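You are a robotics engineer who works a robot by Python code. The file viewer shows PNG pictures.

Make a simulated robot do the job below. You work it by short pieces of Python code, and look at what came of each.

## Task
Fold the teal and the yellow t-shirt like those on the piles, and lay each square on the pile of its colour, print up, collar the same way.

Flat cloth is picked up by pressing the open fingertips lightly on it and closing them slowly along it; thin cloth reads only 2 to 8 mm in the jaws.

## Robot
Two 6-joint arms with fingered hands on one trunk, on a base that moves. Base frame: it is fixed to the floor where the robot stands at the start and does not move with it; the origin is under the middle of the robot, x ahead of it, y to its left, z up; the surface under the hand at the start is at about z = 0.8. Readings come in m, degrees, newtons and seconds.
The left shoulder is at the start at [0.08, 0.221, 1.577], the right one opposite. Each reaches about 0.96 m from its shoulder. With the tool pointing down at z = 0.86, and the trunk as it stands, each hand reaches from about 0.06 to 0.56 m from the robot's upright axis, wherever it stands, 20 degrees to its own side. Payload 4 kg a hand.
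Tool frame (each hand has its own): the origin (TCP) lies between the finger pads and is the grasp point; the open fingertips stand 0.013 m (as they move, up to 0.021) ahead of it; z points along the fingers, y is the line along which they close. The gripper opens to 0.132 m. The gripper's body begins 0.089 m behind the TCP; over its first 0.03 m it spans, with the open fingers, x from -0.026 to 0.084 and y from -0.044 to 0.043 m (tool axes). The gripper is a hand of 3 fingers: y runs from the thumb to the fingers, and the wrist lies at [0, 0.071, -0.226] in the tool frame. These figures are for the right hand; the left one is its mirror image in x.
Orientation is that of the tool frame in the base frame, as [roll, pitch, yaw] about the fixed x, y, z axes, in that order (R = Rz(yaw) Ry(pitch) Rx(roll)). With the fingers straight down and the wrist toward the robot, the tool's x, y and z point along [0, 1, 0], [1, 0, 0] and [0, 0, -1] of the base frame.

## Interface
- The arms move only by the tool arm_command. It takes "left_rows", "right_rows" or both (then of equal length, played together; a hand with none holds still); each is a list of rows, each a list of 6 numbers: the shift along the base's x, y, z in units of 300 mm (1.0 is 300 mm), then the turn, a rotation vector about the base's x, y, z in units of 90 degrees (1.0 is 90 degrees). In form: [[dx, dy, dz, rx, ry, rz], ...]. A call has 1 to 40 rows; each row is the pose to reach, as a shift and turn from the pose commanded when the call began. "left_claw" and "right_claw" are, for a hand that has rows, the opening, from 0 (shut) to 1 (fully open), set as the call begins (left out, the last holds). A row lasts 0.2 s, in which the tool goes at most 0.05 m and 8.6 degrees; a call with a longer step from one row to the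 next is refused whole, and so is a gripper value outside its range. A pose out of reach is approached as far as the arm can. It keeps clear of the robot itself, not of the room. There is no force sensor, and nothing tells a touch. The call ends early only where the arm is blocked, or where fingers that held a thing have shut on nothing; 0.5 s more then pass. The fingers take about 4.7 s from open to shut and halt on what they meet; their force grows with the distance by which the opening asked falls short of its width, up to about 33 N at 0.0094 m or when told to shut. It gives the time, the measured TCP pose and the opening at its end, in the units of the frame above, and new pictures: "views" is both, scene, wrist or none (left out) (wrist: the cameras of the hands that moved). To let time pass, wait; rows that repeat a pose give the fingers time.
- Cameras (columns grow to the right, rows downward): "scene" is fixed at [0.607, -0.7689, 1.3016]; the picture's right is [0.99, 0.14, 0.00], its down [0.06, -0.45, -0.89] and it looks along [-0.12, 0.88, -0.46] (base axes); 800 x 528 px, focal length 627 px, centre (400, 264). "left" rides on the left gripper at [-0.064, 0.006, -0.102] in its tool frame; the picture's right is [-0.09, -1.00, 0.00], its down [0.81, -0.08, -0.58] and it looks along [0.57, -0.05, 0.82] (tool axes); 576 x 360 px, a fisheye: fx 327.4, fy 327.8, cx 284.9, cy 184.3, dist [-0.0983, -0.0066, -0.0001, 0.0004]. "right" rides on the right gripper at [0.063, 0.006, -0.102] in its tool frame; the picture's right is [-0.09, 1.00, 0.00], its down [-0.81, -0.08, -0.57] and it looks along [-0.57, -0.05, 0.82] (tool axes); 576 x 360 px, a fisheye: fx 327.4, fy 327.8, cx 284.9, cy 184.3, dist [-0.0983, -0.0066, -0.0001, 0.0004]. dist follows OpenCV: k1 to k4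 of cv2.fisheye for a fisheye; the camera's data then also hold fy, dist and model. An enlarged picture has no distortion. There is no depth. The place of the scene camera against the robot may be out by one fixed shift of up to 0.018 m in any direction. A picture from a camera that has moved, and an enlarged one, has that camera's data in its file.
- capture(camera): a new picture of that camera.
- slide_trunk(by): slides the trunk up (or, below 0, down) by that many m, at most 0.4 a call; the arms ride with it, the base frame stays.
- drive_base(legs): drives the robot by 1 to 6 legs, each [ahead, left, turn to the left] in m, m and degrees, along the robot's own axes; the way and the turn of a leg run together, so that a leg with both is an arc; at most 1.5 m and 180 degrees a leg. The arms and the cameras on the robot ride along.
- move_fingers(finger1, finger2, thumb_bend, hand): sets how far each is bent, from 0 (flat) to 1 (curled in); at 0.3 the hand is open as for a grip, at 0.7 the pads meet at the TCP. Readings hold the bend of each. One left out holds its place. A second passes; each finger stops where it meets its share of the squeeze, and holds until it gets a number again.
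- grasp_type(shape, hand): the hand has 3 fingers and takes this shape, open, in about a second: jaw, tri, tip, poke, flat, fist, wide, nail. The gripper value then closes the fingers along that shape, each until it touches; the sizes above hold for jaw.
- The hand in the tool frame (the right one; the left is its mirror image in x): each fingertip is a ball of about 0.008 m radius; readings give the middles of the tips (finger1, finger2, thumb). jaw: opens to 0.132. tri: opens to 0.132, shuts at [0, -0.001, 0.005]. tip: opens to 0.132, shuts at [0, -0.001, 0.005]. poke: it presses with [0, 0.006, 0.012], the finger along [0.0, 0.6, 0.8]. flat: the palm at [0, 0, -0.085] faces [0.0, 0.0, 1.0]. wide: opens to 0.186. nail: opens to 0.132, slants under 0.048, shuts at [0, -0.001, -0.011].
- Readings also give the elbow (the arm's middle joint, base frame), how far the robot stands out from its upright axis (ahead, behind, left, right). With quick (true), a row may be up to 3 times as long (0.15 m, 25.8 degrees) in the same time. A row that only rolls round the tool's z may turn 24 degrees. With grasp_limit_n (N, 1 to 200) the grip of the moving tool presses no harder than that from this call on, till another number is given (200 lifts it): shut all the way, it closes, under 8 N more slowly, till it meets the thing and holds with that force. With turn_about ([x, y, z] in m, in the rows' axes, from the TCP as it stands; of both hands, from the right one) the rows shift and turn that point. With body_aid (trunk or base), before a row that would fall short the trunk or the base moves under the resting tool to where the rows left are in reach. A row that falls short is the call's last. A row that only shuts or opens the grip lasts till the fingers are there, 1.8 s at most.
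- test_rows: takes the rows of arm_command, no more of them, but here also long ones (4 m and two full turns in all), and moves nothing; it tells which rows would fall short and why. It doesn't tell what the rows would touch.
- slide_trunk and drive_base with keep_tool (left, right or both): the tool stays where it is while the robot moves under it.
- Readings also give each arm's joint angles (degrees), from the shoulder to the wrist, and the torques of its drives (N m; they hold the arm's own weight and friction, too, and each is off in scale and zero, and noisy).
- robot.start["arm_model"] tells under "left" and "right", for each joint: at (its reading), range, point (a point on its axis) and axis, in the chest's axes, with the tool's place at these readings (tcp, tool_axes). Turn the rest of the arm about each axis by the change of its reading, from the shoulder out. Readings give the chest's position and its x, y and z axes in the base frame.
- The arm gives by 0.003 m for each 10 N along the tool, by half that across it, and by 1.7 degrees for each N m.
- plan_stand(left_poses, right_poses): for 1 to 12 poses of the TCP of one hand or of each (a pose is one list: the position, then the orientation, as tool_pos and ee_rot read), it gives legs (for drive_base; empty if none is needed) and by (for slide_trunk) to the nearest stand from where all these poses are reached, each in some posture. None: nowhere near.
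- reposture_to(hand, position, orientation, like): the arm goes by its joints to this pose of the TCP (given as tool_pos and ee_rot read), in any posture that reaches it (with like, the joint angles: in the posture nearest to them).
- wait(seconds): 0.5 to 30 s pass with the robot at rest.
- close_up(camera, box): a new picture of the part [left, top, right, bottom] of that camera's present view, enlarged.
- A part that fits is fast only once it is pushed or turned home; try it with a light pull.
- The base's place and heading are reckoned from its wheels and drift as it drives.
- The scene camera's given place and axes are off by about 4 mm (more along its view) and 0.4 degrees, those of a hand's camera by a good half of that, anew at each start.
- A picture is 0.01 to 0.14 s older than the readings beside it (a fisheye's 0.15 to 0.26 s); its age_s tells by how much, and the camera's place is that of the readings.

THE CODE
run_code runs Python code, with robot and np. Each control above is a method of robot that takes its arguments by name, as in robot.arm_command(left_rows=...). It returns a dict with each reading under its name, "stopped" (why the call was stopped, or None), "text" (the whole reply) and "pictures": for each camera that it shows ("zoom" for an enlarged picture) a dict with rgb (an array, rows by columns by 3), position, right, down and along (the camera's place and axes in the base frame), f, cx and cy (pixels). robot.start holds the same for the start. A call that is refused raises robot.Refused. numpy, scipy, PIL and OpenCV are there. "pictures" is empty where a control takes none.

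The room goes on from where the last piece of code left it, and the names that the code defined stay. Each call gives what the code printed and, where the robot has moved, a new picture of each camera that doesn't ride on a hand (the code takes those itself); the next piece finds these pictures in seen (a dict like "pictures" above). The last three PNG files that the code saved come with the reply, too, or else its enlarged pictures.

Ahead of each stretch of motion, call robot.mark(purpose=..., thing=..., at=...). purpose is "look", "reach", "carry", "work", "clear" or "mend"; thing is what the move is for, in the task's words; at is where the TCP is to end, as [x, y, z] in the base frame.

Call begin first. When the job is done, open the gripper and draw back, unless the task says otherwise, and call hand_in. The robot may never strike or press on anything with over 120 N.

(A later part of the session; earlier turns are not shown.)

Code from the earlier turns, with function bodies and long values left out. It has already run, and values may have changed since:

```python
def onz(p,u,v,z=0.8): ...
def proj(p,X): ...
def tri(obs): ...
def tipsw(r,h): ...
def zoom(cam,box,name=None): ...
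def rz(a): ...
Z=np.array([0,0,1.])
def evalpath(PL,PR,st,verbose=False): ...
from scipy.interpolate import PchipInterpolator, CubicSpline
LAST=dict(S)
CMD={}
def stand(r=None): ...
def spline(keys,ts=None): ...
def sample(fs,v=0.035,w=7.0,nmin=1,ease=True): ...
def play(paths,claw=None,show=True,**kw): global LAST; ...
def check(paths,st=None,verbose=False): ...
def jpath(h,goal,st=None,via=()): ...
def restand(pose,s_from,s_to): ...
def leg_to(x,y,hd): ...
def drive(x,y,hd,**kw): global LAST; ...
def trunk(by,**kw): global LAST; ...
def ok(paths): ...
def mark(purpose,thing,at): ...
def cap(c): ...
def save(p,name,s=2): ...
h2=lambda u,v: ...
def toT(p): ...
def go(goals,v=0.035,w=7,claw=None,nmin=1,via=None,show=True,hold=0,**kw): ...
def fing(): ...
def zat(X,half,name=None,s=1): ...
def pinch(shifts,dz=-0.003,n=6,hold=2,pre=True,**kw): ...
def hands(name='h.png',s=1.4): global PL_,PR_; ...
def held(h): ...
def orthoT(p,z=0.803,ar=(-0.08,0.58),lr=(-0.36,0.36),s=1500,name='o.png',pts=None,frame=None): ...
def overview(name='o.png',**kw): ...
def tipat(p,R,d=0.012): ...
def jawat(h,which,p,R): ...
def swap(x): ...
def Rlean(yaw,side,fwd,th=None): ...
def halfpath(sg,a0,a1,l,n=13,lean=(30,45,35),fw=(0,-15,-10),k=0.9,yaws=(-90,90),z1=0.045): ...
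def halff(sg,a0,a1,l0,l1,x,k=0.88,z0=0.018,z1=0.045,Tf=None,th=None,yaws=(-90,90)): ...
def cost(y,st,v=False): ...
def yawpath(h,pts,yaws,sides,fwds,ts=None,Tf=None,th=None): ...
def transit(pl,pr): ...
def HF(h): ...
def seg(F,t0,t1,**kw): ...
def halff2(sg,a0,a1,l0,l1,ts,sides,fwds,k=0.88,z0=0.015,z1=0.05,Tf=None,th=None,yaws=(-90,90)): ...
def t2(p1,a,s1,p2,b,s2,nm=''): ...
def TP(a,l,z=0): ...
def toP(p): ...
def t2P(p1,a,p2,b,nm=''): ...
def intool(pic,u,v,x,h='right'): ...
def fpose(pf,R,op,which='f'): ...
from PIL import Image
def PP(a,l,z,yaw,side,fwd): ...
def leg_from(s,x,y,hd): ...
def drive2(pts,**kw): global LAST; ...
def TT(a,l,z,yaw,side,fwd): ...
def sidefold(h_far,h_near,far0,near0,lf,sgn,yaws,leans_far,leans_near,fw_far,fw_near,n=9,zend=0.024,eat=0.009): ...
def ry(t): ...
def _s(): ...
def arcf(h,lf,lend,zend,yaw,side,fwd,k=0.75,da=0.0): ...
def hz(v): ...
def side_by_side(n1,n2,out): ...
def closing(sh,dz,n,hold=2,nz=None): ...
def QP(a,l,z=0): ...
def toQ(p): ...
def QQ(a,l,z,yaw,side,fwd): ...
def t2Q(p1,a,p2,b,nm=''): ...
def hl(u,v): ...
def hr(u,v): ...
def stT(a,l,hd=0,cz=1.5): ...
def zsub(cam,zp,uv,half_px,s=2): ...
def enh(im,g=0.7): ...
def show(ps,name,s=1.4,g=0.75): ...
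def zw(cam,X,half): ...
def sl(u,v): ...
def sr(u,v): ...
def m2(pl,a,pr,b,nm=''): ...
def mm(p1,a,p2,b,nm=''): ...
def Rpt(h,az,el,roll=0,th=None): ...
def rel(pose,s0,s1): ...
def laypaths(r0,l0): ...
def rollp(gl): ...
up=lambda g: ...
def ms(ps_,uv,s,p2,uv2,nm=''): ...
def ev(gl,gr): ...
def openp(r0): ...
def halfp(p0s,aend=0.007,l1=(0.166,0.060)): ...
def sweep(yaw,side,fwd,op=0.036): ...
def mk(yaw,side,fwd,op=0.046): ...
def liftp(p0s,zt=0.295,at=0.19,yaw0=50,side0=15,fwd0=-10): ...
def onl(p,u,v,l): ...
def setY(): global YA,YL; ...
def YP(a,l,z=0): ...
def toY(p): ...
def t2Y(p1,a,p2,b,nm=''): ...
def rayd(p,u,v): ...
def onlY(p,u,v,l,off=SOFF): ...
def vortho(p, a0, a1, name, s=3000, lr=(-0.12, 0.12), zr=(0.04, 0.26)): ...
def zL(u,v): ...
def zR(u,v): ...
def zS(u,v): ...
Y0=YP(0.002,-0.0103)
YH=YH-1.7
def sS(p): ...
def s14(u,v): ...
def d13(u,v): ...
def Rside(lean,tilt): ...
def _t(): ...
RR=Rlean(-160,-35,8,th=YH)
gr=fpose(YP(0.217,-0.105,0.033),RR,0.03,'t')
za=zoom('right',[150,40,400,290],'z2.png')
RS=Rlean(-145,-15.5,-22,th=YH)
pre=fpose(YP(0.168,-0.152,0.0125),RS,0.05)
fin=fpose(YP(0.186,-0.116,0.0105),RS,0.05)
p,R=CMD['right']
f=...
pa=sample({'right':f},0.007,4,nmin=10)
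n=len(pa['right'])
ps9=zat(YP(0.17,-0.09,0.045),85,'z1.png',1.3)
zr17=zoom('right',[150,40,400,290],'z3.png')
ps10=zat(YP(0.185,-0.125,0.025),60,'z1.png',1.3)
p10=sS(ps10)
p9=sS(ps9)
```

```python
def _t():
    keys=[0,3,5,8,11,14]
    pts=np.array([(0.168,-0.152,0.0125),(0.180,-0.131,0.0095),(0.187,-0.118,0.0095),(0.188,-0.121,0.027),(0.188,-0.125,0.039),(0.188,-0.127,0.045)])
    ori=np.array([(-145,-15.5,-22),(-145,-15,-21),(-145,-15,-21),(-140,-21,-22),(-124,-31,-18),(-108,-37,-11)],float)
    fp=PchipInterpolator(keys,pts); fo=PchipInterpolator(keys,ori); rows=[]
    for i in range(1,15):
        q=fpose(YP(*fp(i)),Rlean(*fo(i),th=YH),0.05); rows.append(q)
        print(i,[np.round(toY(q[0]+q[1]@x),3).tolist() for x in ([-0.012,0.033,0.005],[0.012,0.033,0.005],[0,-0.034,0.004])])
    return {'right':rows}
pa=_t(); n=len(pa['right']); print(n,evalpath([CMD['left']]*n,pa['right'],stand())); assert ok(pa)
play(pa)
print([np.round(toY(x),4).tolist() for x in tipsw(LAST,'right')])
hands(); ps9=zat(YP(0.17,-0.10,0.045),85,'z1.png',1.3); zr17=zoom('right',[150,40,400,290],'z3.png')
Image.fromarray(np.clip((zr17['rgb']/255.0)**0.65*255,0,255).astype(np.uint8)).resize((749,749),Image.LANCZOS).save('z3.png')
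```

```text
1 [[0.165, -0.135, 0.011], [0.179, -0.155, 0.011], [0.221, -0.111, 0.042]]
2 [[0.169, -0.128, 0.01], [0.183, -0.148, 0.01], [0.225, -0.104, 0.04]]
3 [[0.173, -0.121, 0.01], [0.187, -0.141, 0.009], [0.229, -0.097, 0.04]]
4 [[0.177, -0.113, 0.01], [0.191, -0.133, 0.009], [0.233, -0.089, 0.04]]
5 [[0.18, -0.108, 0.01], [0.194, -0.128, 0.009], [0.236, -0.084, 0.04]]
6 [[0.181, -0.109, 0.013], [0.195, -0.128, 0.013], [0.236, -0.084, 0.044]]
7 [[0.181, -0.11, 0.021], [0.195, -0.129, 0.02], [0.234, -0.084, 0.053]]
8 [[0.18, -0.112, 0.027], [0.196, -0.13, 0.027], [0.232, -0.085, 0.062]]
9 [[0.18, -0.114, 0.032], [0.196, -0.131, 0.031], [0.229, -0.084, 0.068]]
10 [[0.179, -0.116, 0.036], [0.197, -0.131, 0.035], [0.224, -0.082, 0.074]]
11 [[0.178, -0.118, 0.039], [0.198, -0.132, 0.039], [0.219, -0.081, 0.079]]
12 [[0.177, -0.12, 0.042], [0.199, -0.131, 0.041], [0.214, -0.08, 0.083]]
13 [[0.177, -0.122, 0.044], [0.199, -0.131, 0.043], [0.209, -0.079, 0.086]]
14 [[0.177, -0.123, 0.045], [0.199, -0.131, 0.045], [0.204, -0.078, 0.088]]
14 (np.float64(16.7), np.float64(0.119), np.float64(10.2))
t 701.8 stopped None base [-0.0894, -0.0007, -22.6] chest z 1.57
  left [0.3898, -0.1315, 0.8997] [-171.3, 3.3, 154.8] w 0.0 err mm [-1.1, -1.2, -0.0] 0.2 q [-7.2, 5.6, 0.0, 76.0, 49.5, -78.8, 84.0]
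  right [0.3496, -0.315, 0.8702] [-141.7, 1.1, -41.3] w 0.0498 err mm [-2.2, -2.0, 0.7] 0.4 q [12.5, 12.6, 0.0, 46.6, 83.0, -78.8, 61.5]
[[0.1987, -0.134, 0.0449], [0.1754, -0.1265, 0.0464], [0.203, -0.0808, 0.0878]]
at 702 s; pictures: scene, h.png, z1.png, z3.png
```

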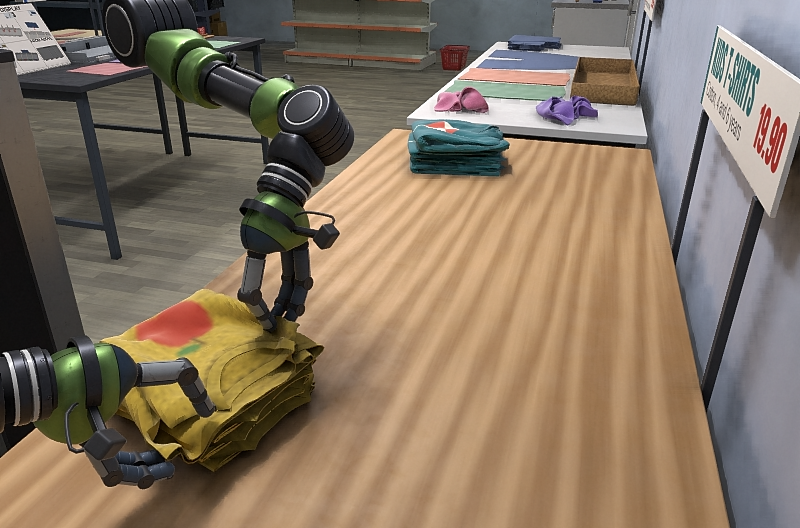

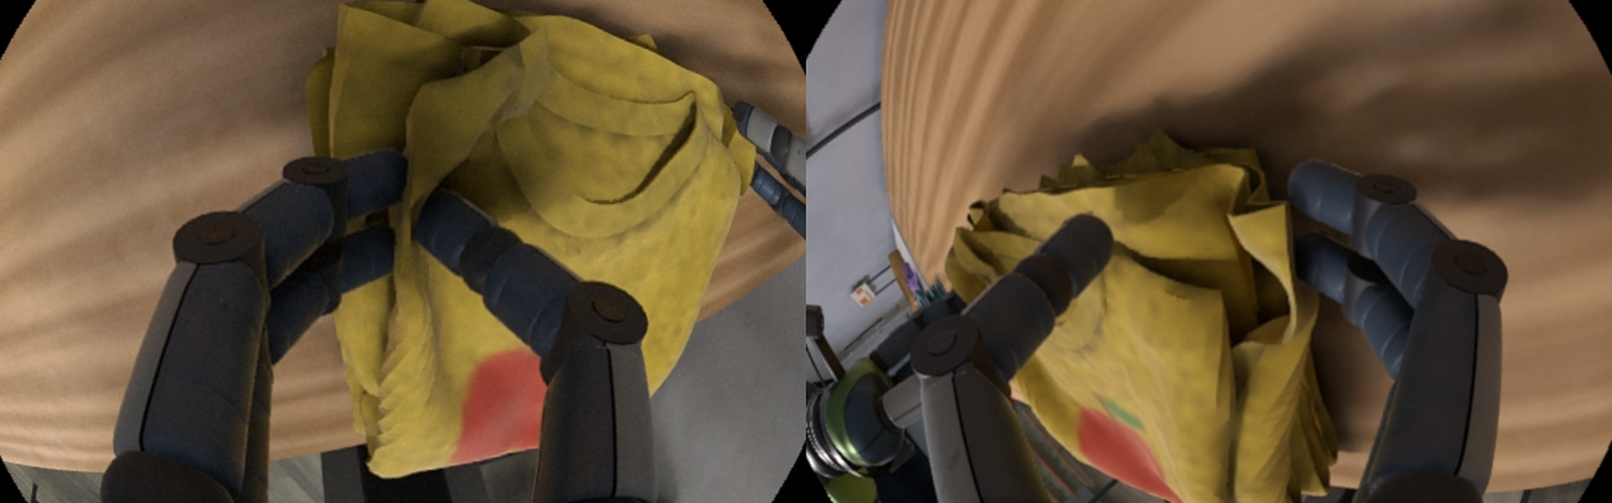

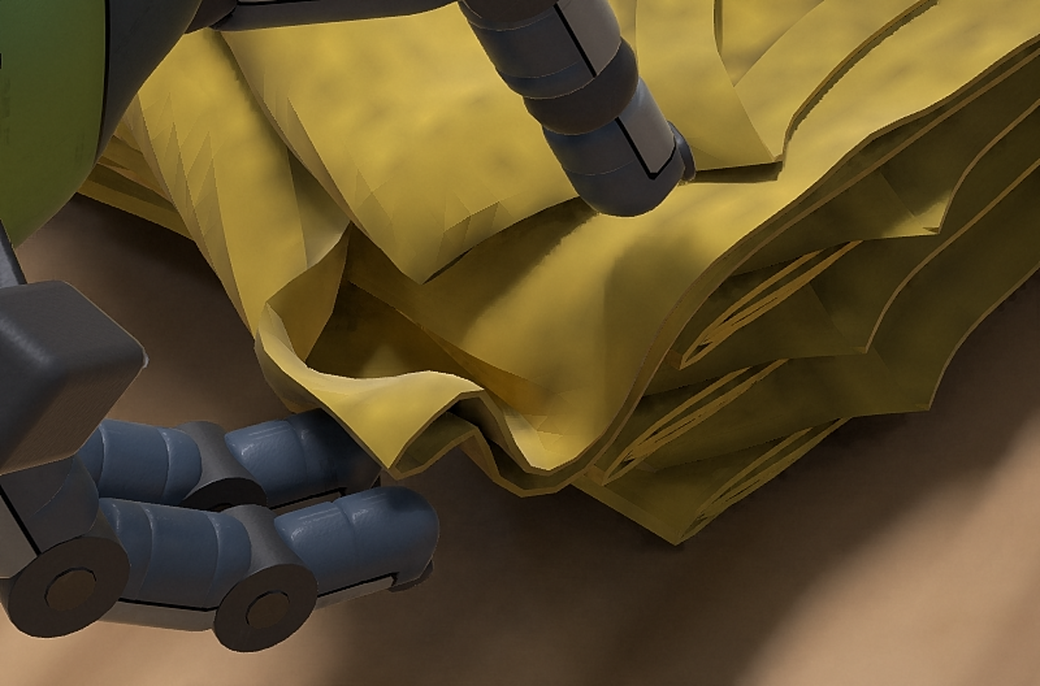

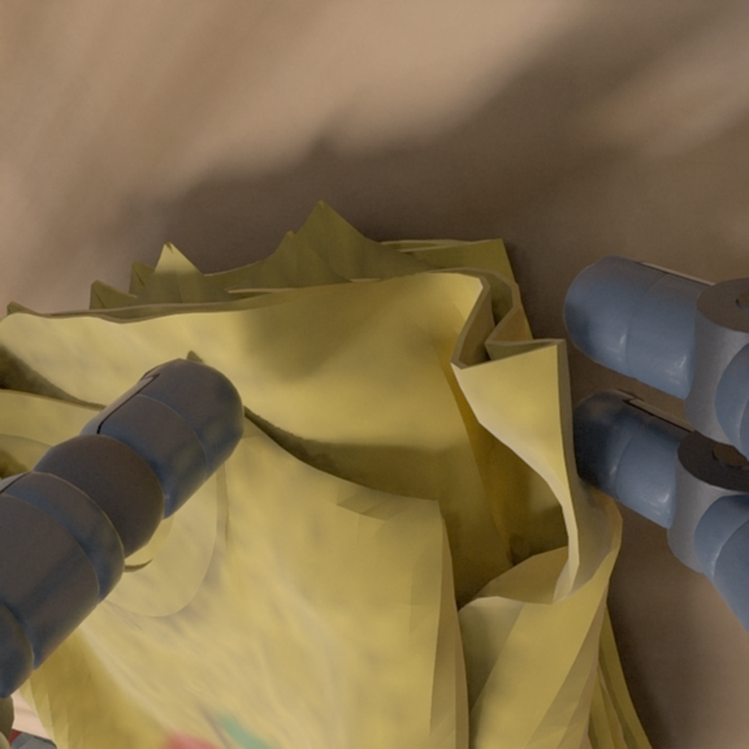

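```python
p9=sS(ps9)
tw=tipsw(LAST,'right'); print([np.round(proj(p9,x)*1.3,0).tolist() for x in tw])
act=np.array([(392,533),(333,455),(622,170)])/1.3
du=(np.array([proj(p9,x) for x in tw])-act).mean(0); dist=(np.mean(tw,0)-p9['position'])@np.array(p9['along'])
EXTRA=(np.array(p9['right'])*du[0]+np.array(p9['down'])*du[1])*dist/p9['f']; print(np.round(toY(Y0+EXTRA),4))
def sR(p):
    q=sS(p); q['position']=q['position']+EXTRA; return q
p9=sR(ps9); p,R=CMD['right']
for nm,s_,r_ in (('tip',(390,470),(560,342)),('ridge hem',(480,390),(452,366)),('valley hem',(540,470),(482,276)),('edge near',(262,320),(570,598)),('under shoulder',(348,225),(458,610)),('shoulder corner',(422,283),(438,498)),('R neck',(780,163),(192,352))):
    X,e=tri([(p9,*d13(*s_)),(zr17,*d13(*r_))]); print(nm,np.round(toY(X),4),e,'tool',np.round(R.T@(X-p),4))
```

```text
[[436.0, 540.0], [375.0, 450.0], [662.0, 162.0]]
[0.0059 0.0038 0.0003]
tip [ 0.1954 -0.1287  0.0567] [0.0016 0.0016] tool [ 0.0074  0.0251 -0.0038]
ridge hem [ 0.1933 -0.1085  0.0573] [0.002 0.002] tool [-0.0008  0.0103  0.0074]
valley hem [ 0.201  -0.1052  0.0402] [0.0018 0.0018] tool [0.0058 0.0166 0.0241]
edge near [ 0.158  -0.1234  0.0665] [0.0015 0.0015] tool [-0.03    0.0243 -0.015 ]
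under shoulder [ 0.1555 -0.1031  0.0712] [0.0019 0.0019] tool [-0.0386  0.007  -0.007 ]
shoulder corner [ 0.1734 -0.1026  0.0659] [0.0013 0.0013] tool [-0.0216  0.0055  0.0007]
R neck [ 0.2011 -0.0462  0.0636] [0.0011 0.0011] tool [-0.0124 -0.0418  0.0411]
at 702 s; pictures: none, as the robot has not moved
```

```python
def _t():
    p,R=CMD['right']; f0=p+R@np.array([0,0.033,0.005]); rows=[]
    for i in range(1,12):
        op=max(0.05-0.0056*i,0.0); w=min(i/6,1)
        rows.append(fpose(f0+R@np.array([-0.006,-0.006,0.003])*w,R,op))
    return {'right':rows}
pa=_t(); assert ok(pa)
play(pa,claw={'right':0})
print(held('right'),[np.round(toY(x),4).tolist() for x in tipsw(LAST,'right')])
hands(); ps9=zat(YP(0.17,-0.10,0.045),85,'z1.png',1.3); zr17=zoom('right',[150,40,400,290],'z3.png')
Image.fromarray(np.clip((zr17['rgb']/255.0)**0.65*255,0,255).astype(np.uint8)).resize((749,749),Image.LANCZOS).save('z3.png')
```

```text
t 704.6 stopped None base [-0.0894, -0.0007, -22.6] chest z 1.57
  left [0.3896, -0.1313, 0.8998] [-171.3, 3.3, 154.8] w 0.0 err mm [-1.3, -1.0, 0.1] 0.2 q [-7.2, 5.6, 0.0, 76.0, 49.5, -78.8, 84.0]
  right [0.3362, -0.3199, 0.8557] [-141.7, 1.1, -41.3] w 0.0 err mm [-2.3, -1.2, 0.3] 0.4 q [14.2, 13.6, 0.0, 42.0, 82.7, -79.9, 57.7]
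0.0083 [[0.1955, -0.1209, 0.0499], [0.1726, -0.1127, 0.0495], [0.1856, -0.1116, 0.0561]]
at 705 s; pictures: scene, h.png, z1.png, z3.png
```

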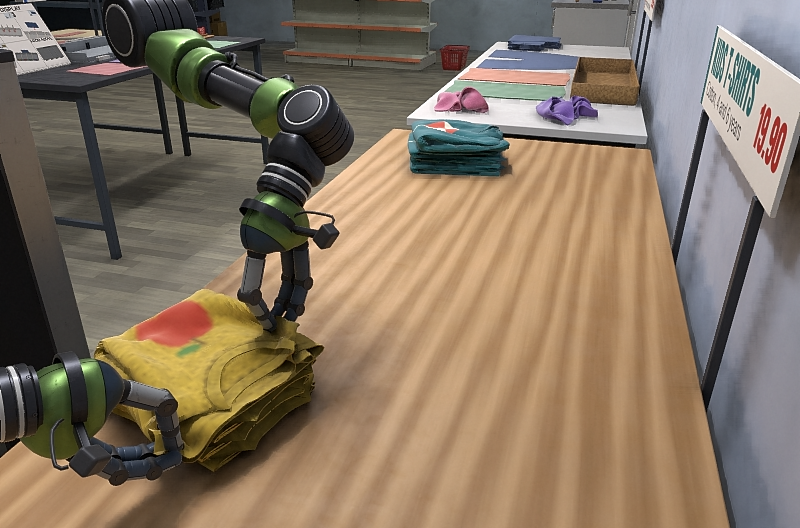

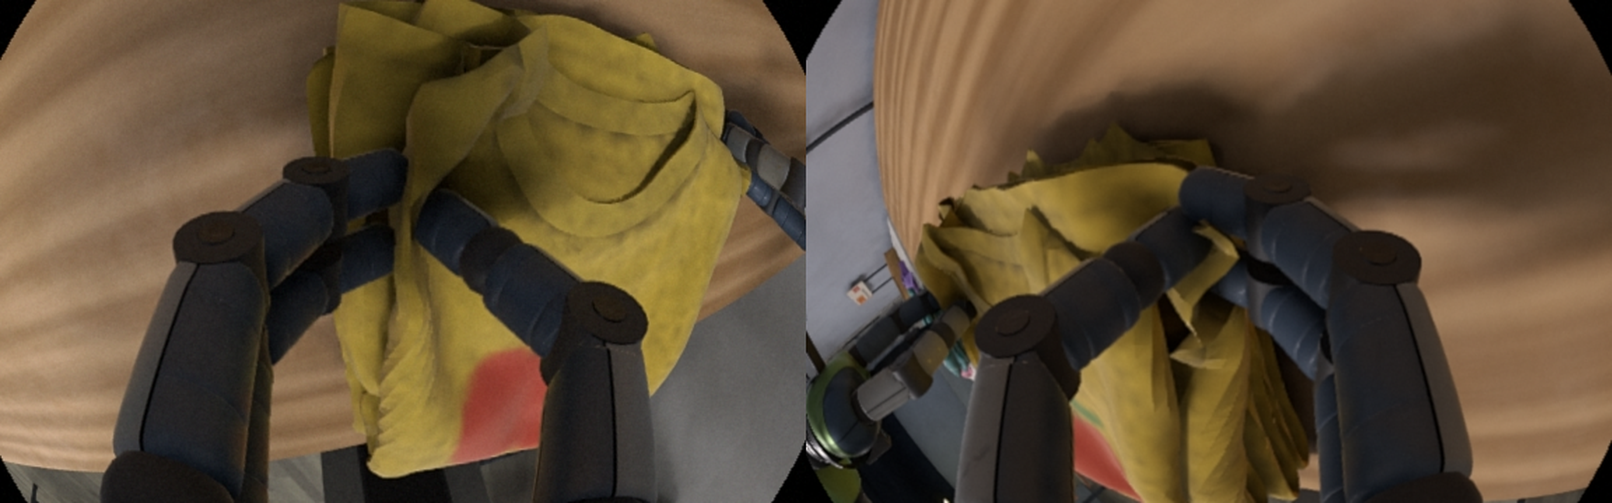

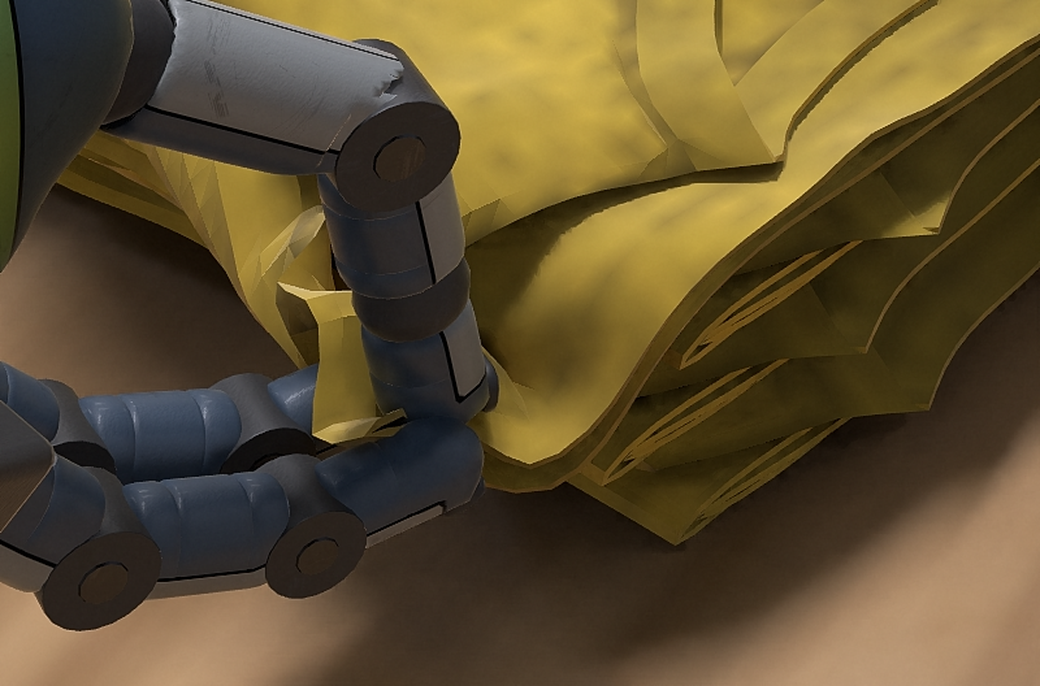

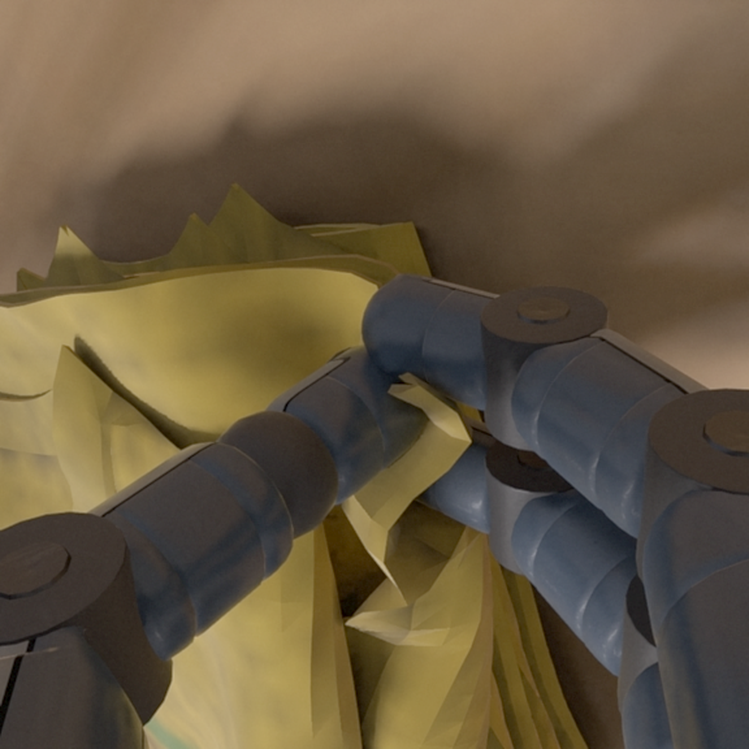

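```python
def FP(a,l,z,yaw,side,fwd):
    R=Rlean(yaw,side,fwd,th=YH); return (YP(a,l,z)-R@np.array([0,0,0.005]),R)
mark('mend','yellow t-shirt: fold the side flap back in',YP(0.2,-0.06,0.083))
go({'right':FP(0.202,-0.092,0.076,-98,-18,-8)},v=0.007,w=4,via={'right':[FP(0.198,-0.112,0.066,-103,-29,-10)]})
print(held('right'),[np.round(toY(x),4).tolist() for x in tipsw(LAST,'right')])
hands(); ps9=zat(YP(0.16,-0.08,0.06),95,'z1.png',1.3); zr17=zoom('right',[130,60,430,360],'z3.png')
Image.fromarray(np.clip((zr17['rgb']/255.0)**0.7*255,0,255).astype(np.uint8)).resize((749,749),Image.LANCZOS).save('z3.png')
```

```text
t 707.0 stopped None base [-0.0894, -0.0007, -22.6] chest z 1.57
  left [0.3896, -0.1312, 0.8998] [-171.3, 3.3, 154.8] w 0.0 err mm [-1.3, -0.9, 0.1] 0.2 q [-7.2, 5.6, 0.0, 75.9, 49.5, -78.8, 84.0]
  right [0.3601, -0.306, 0.8809] [-161.1, -5.3, -32.4] w 0.0 err mm [-2.0, -1.6, 0.2] 0.2 q [3.0, 8.5, 0.0, 65.1, 61.9, -73.2, 74.3]
0.0083 [[0.2125, -0.0988, 0.0765], [0.1888, -0.0946, 0.0732], [0.2011, -0.0894, 0.079]]
at 707 s; pictures: scene, h.png, z1.png, z3.png
```

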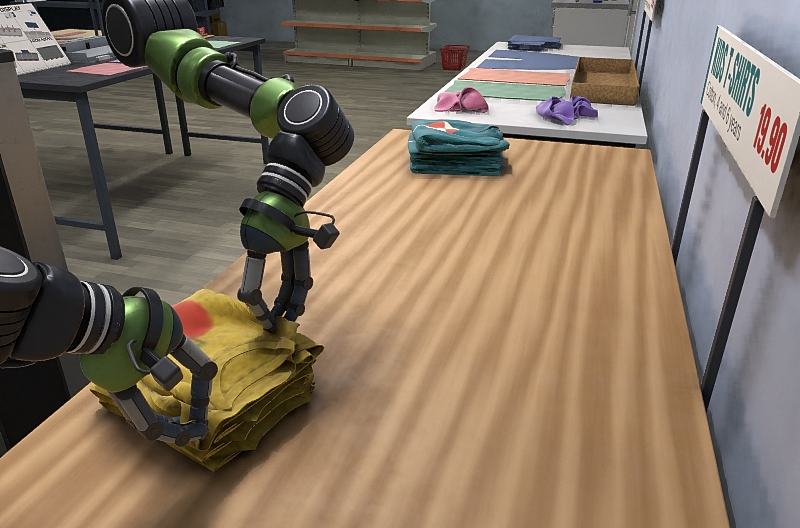

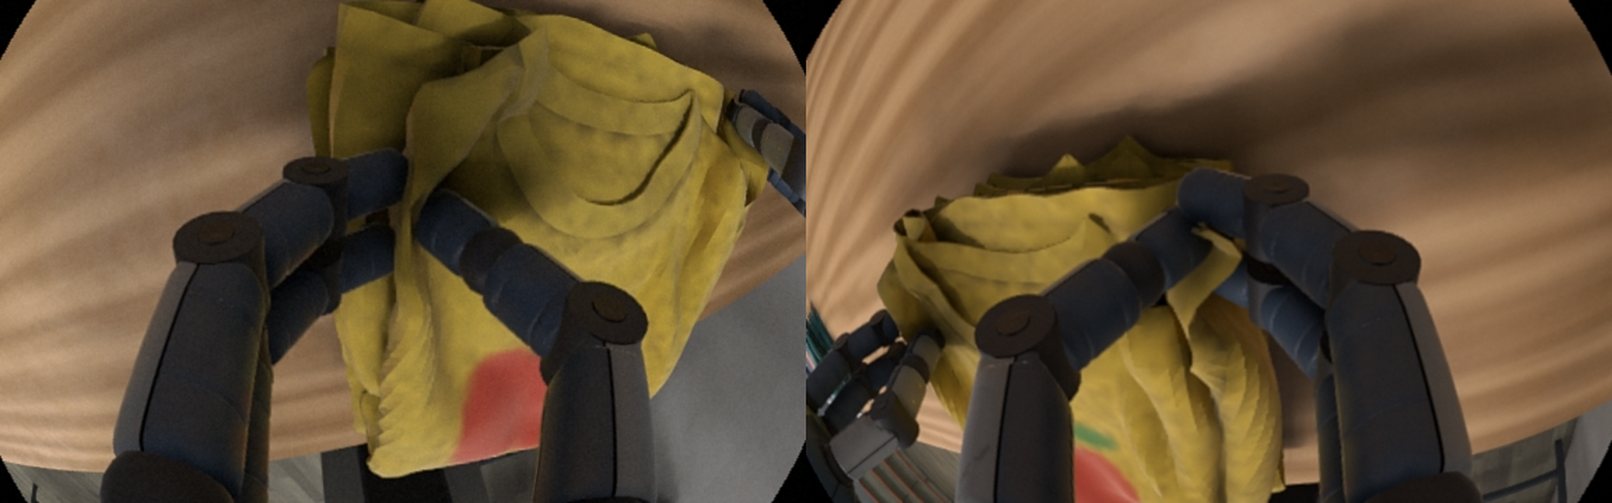

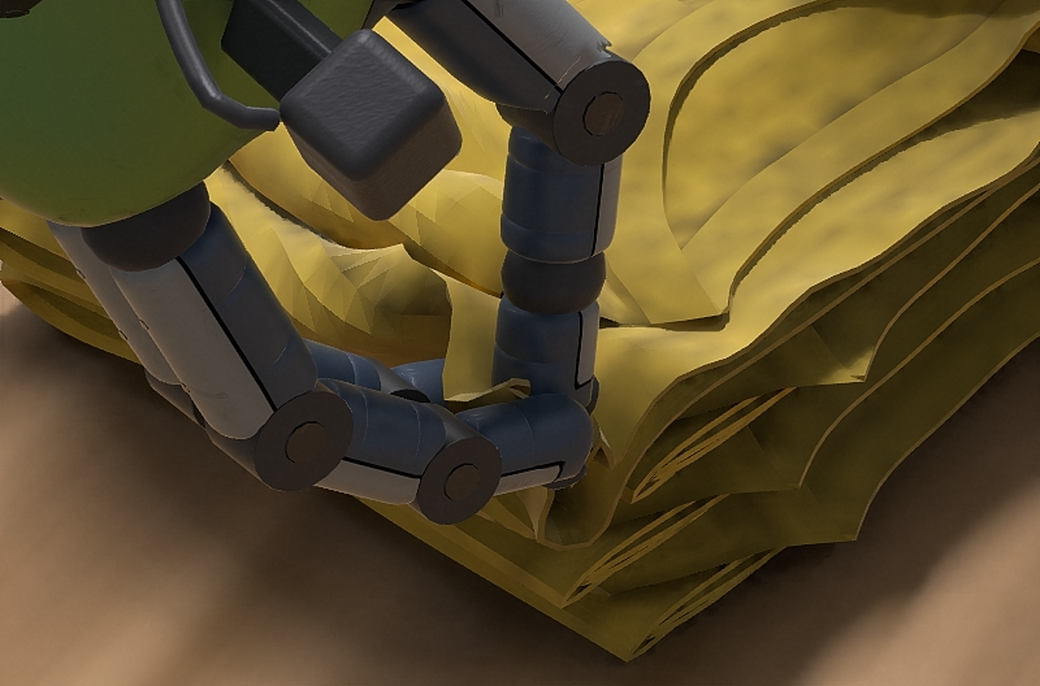

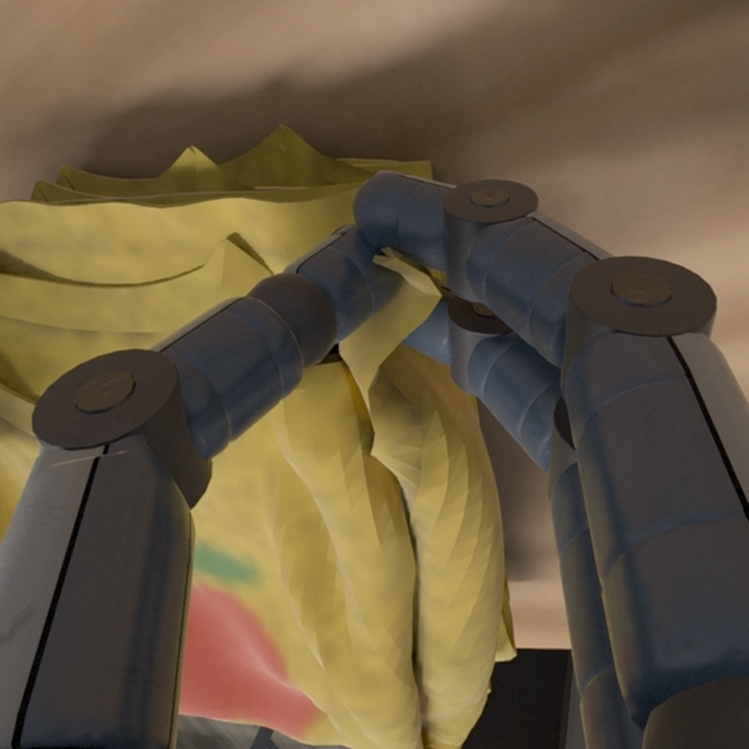

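```python
pl,Rl=CMD['left']; PLHOME=(pl.copy(),Rl.copy())
fs={'left':spline([CMD['left'],(pl+YL*0.022+Z*0.012,Rlean(88,12,-3,th=YH))]),'right':spline([CMD['right'],FP(0.203,-0.074,0.082,-95,-11,-7),FP(0.202,-0.055,0.079,-92,-5,-6)],[0,0.5,1])}
pa=sample(fs,0.007,4); print(len(pa['left']),check(pa)); assert ok(pa)
play(pa)
print(held('left'),held('right'),[np.round(toY(x),4).tolist() for x in tipsw(LAST,'right')])
hands(); ps9=zat(YP(0.15,-0.04,0.06),120,'z1.png',1.3); zr17=zoom('right',[130,60,430,360],'z3.png')
Image.fromarray(np.clip((zr17['rgb']/255.0)**0.7*255,0,255).astype(np.uint8)).resize((749,749),Image.LANCZOS).save('z3.png')
```

```text
7 (np.float64(25.6), np.float64(0.087), np.float64(3.5))
t 709.0 stopped None base [-0.0894, -0.0007, -22.6] chest z 1.57
  left [0.3983, -0.111, 0.9119] [-168.4, 3.3, 154.9] w 0.0 err mm [-1.3, -0.9, 0.2] 0.3 q [-2.7, 5.0, 0.0, 77.9, 52.1, -83.3, 81.7]
  right [0.375, -0.2706, 0.8849] [-174.7, -5.6, -25.7] w 0.0 err mm [-2.4, -1.1, 0.9] 0.2 q [-8.2, 9.8, 0.0, 68.9, 46.7, -70.0, 85.7]
0.0187 0.0079 [[0.2113, -0.0595, 0.0811], [0.1883, -0.059, 0.0774], [0.2001, -0.0515, 0.0815]]
at 709 s; pictures: scene, h.png, z1.png, z3.png
```

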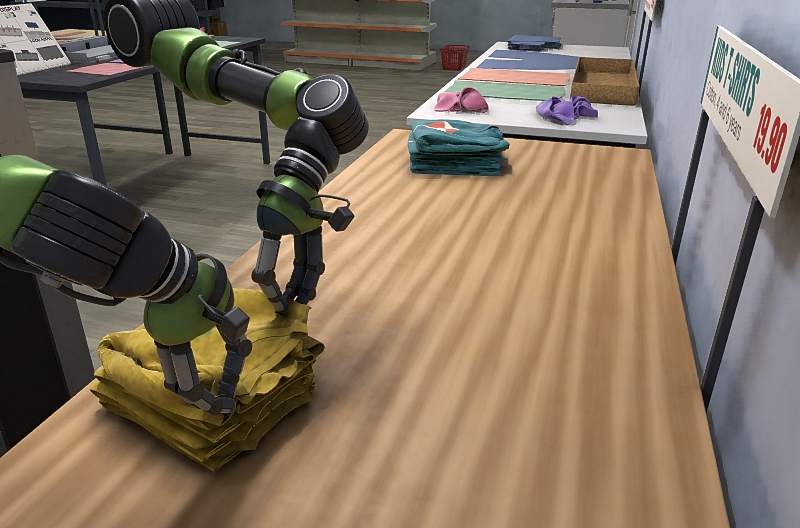

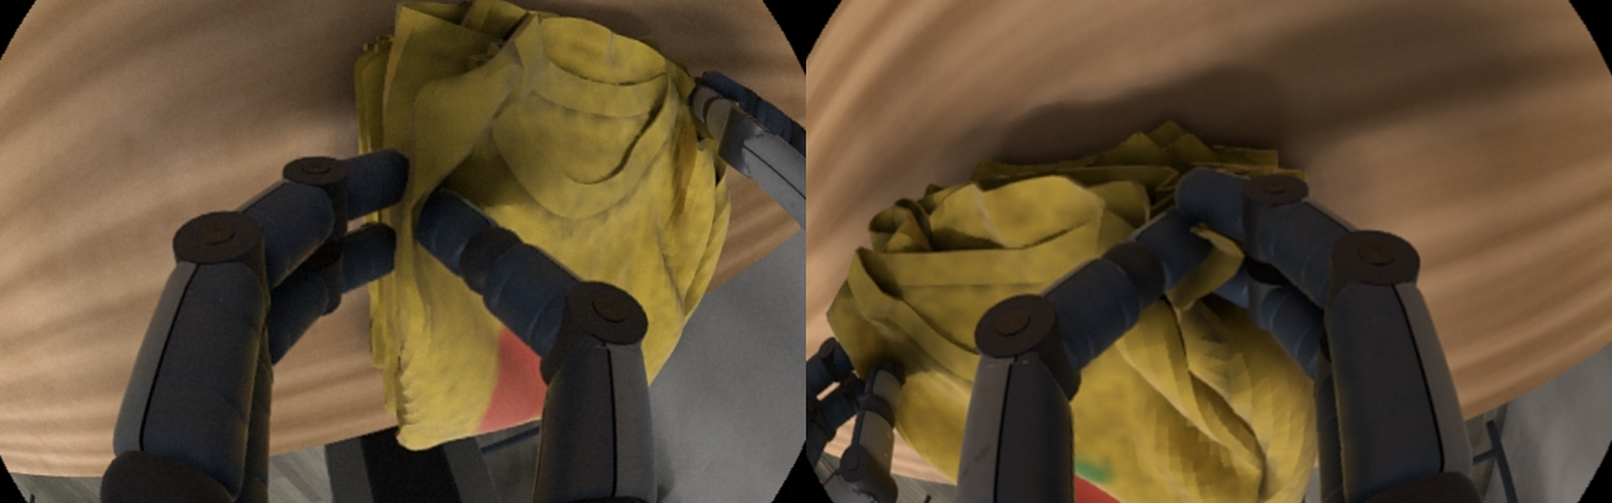

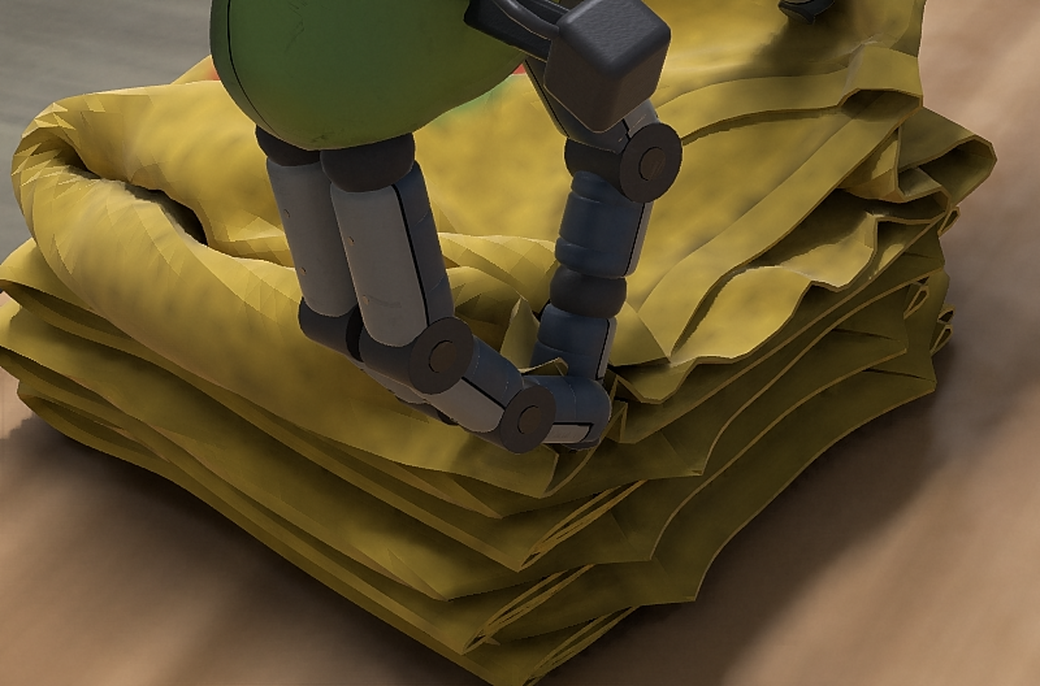

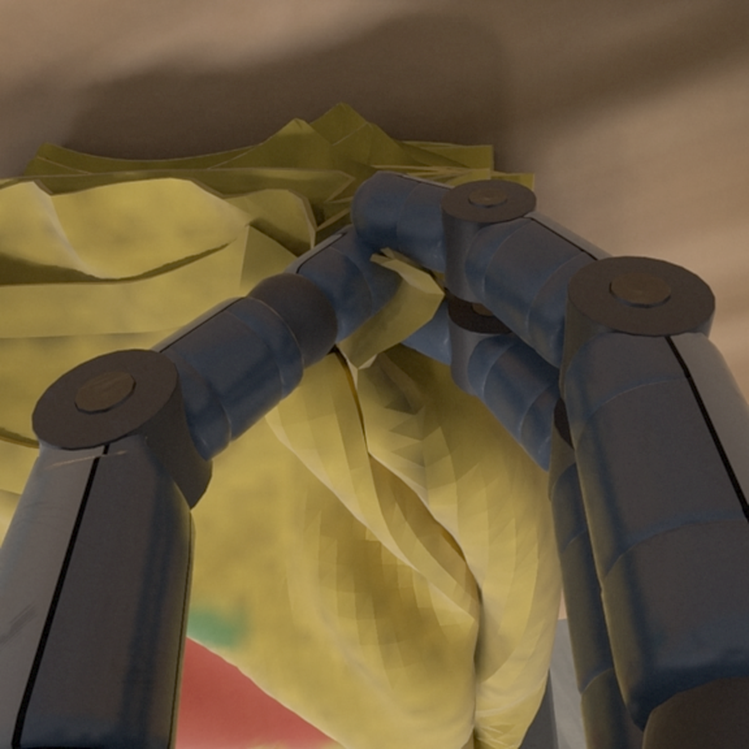

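```python
def _t():
    keys=[0,4,6,9,11,14]
    pts=np.array([(0.202,-0.057,0.079),(0.202,-0.059,0.080),(0.202,-0.054,0.080),(0.201,-0.040,0.079),(0.198,-0.038,0.090),(0.178,-0.046,0.122)])
    ori=np.array([(-92,-5,-6),(-92,-10,-5),(-92,-18,-4),(-92,-22,-3),(-88,-20,-4),(-78,-10,-6)],float)
    fp=PchipInterpolator(keys,pts); fo=PchipInterpolator(keys,ori)
    return {'right':[fpose(YP(*fp(i)),Rlean(*fo(i),th=YH),min(0.024,-0.008+0.0056*i)) for i in range(1,15)]}
pa=_t(); n=len(pa['right']); print(np.round(toY(pa['right'][0][0]-CMD['right'][0]+Y0),4),evalpath([CMD['left']]*n,pa['right'],stand())); assert ok(pa)
play(pa,claw={'right':0.024})
print(held('left'),[np.round(toY(x),4).tolist() for x in tipsw(LAST,'right')])
hands(); ps9=zat(YP(0.15,-0.04,0.06),120,'z1.png',1.3); zr17=zoom('right',[130,60,430,360],'z3.png')
Image.fromarray(np.clip((zr17['rgb']/255.0)**0.8*255,0,255).astype(np.uint8)).resize((749,749),Image.LANCZOS).save('z3.png')
```

```text
[0.0002 0.0036 0.0011] (np.float64(25.6), np.float64(0.056), np.float64(5.8))
t 712.7 stopped None base [-0.0894, -0.0007, -22.6] chest z 1.57
  left [0.3984, -0.1107, 0.9122] [-168.4, 3.4, 154.9] w 0.0 err mm [-1.2, -0.6, 0.5] 0.3 q [-2.7, 5.0, 0.0, 77.8, 52.1, -83.3, 81.7]
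  right [0.3602, -0.2341, 0.93] [-171.7, -7.9, -12.3] w 0.0247 err mm [-2.2, -1.4, 0.1] 0.4 q [-10.0, 6.6, 0.0, 79.7, 48.9, -82.4, 81.1]
0.0187 [[0.1884, -0.0459, 0.1234], [0.1647, -0.0502, 0.1214], [0.1679, -0.0086, 0.1288]]
at 713 s; pictures: scene, h.png, z1.png, z3.png
```

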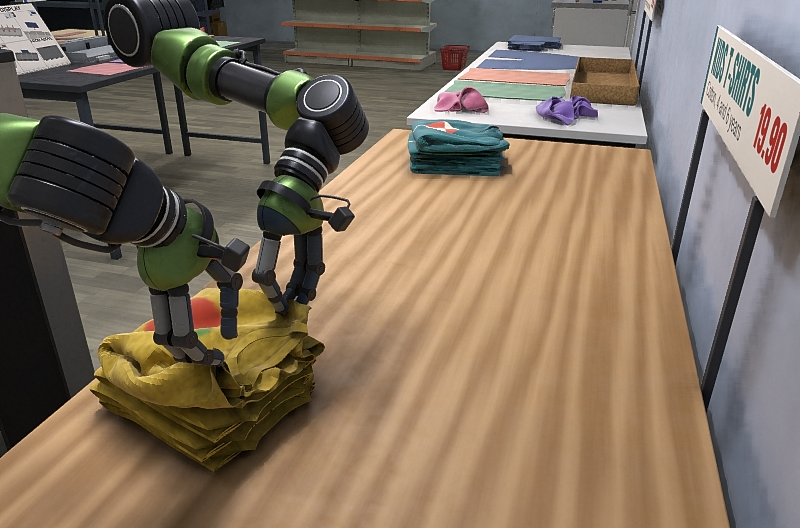

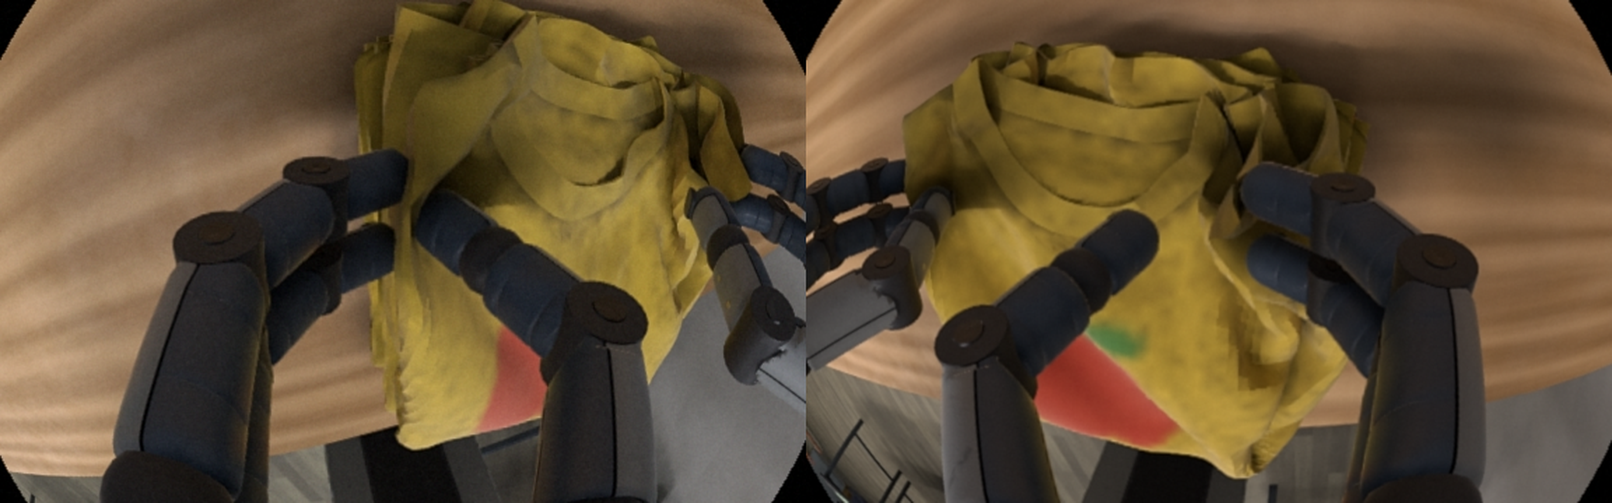

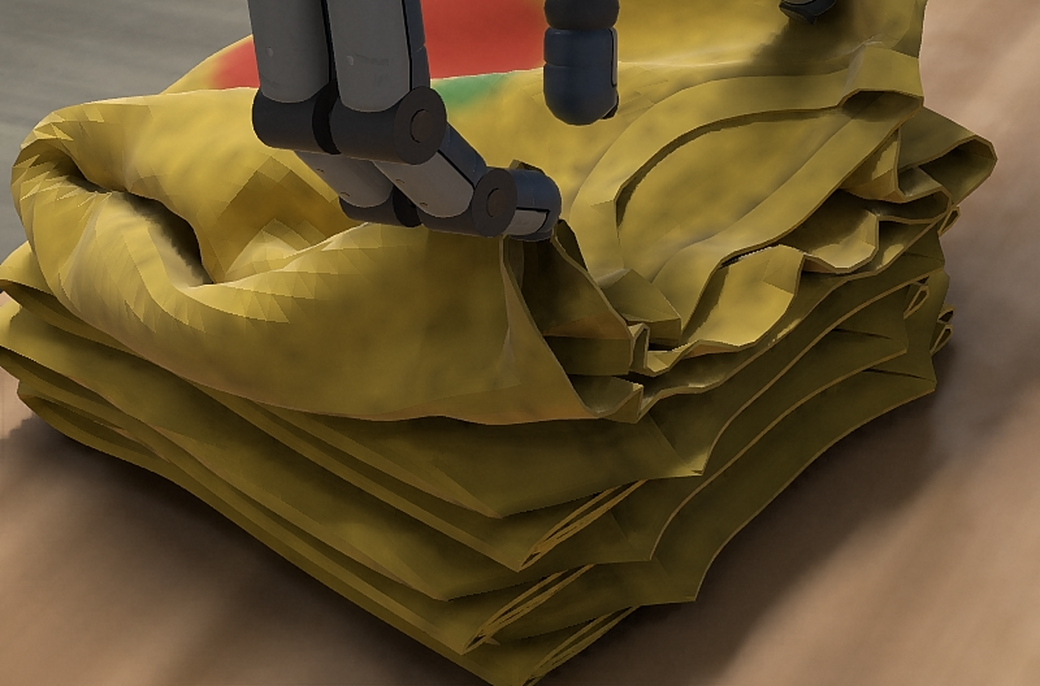

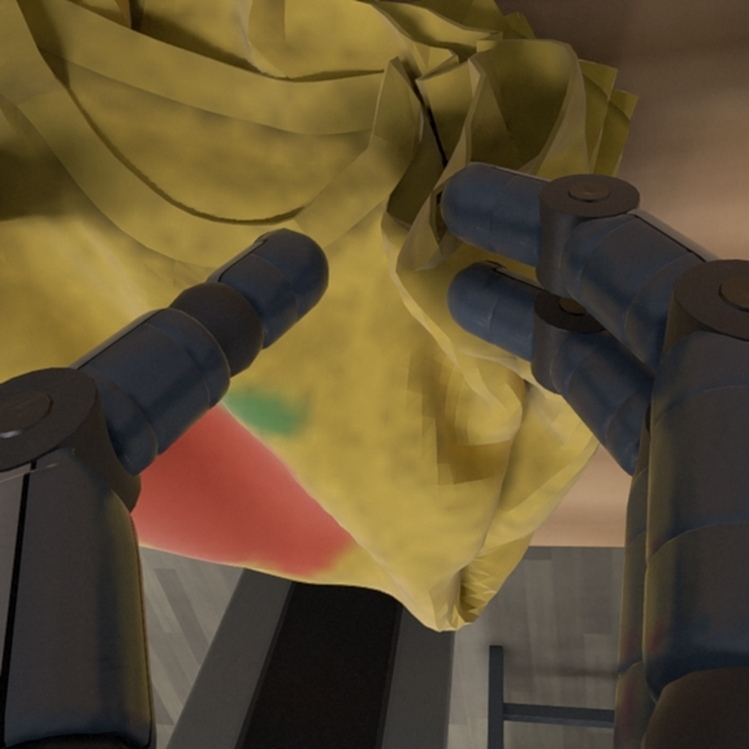

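```python
zr18=zoom('right',[270,70,420,220],'z3.png'); zl18=zoom('left',[446,40,576,170],'z2.png')
ps10=zat(YP(0.185,-0.05,0.105),45,'z1.png',1.3)
def gam(p,name,s=1.3,g=0.7):
    im=np.clip((p['rgb']/255.0)**g*255,0,255).astype(np.uint8); Image.fromarray(im).resize((int(im.shape[1]*s),int(im.shape[0]*s)),Image.LANCZOS).save(name)
gam(zl18,'z2.png'); gam(zr18,'z3.png'); side_by_side('z2.png','z3.png','zz.png'); gam(ps10,'z12.png')
print(LAST['right_bend'],LAST['right_fingertips'])
```

```text
[0.63, 0.63, 0.62] [[0.0123, 0.0201, 0.0055], [-0.0119, 0.0195, 0.0043], [0.0002, -0.0211, 0.0043]]
at 713 s; pictures: z3.png, zz.png, z12.png
```

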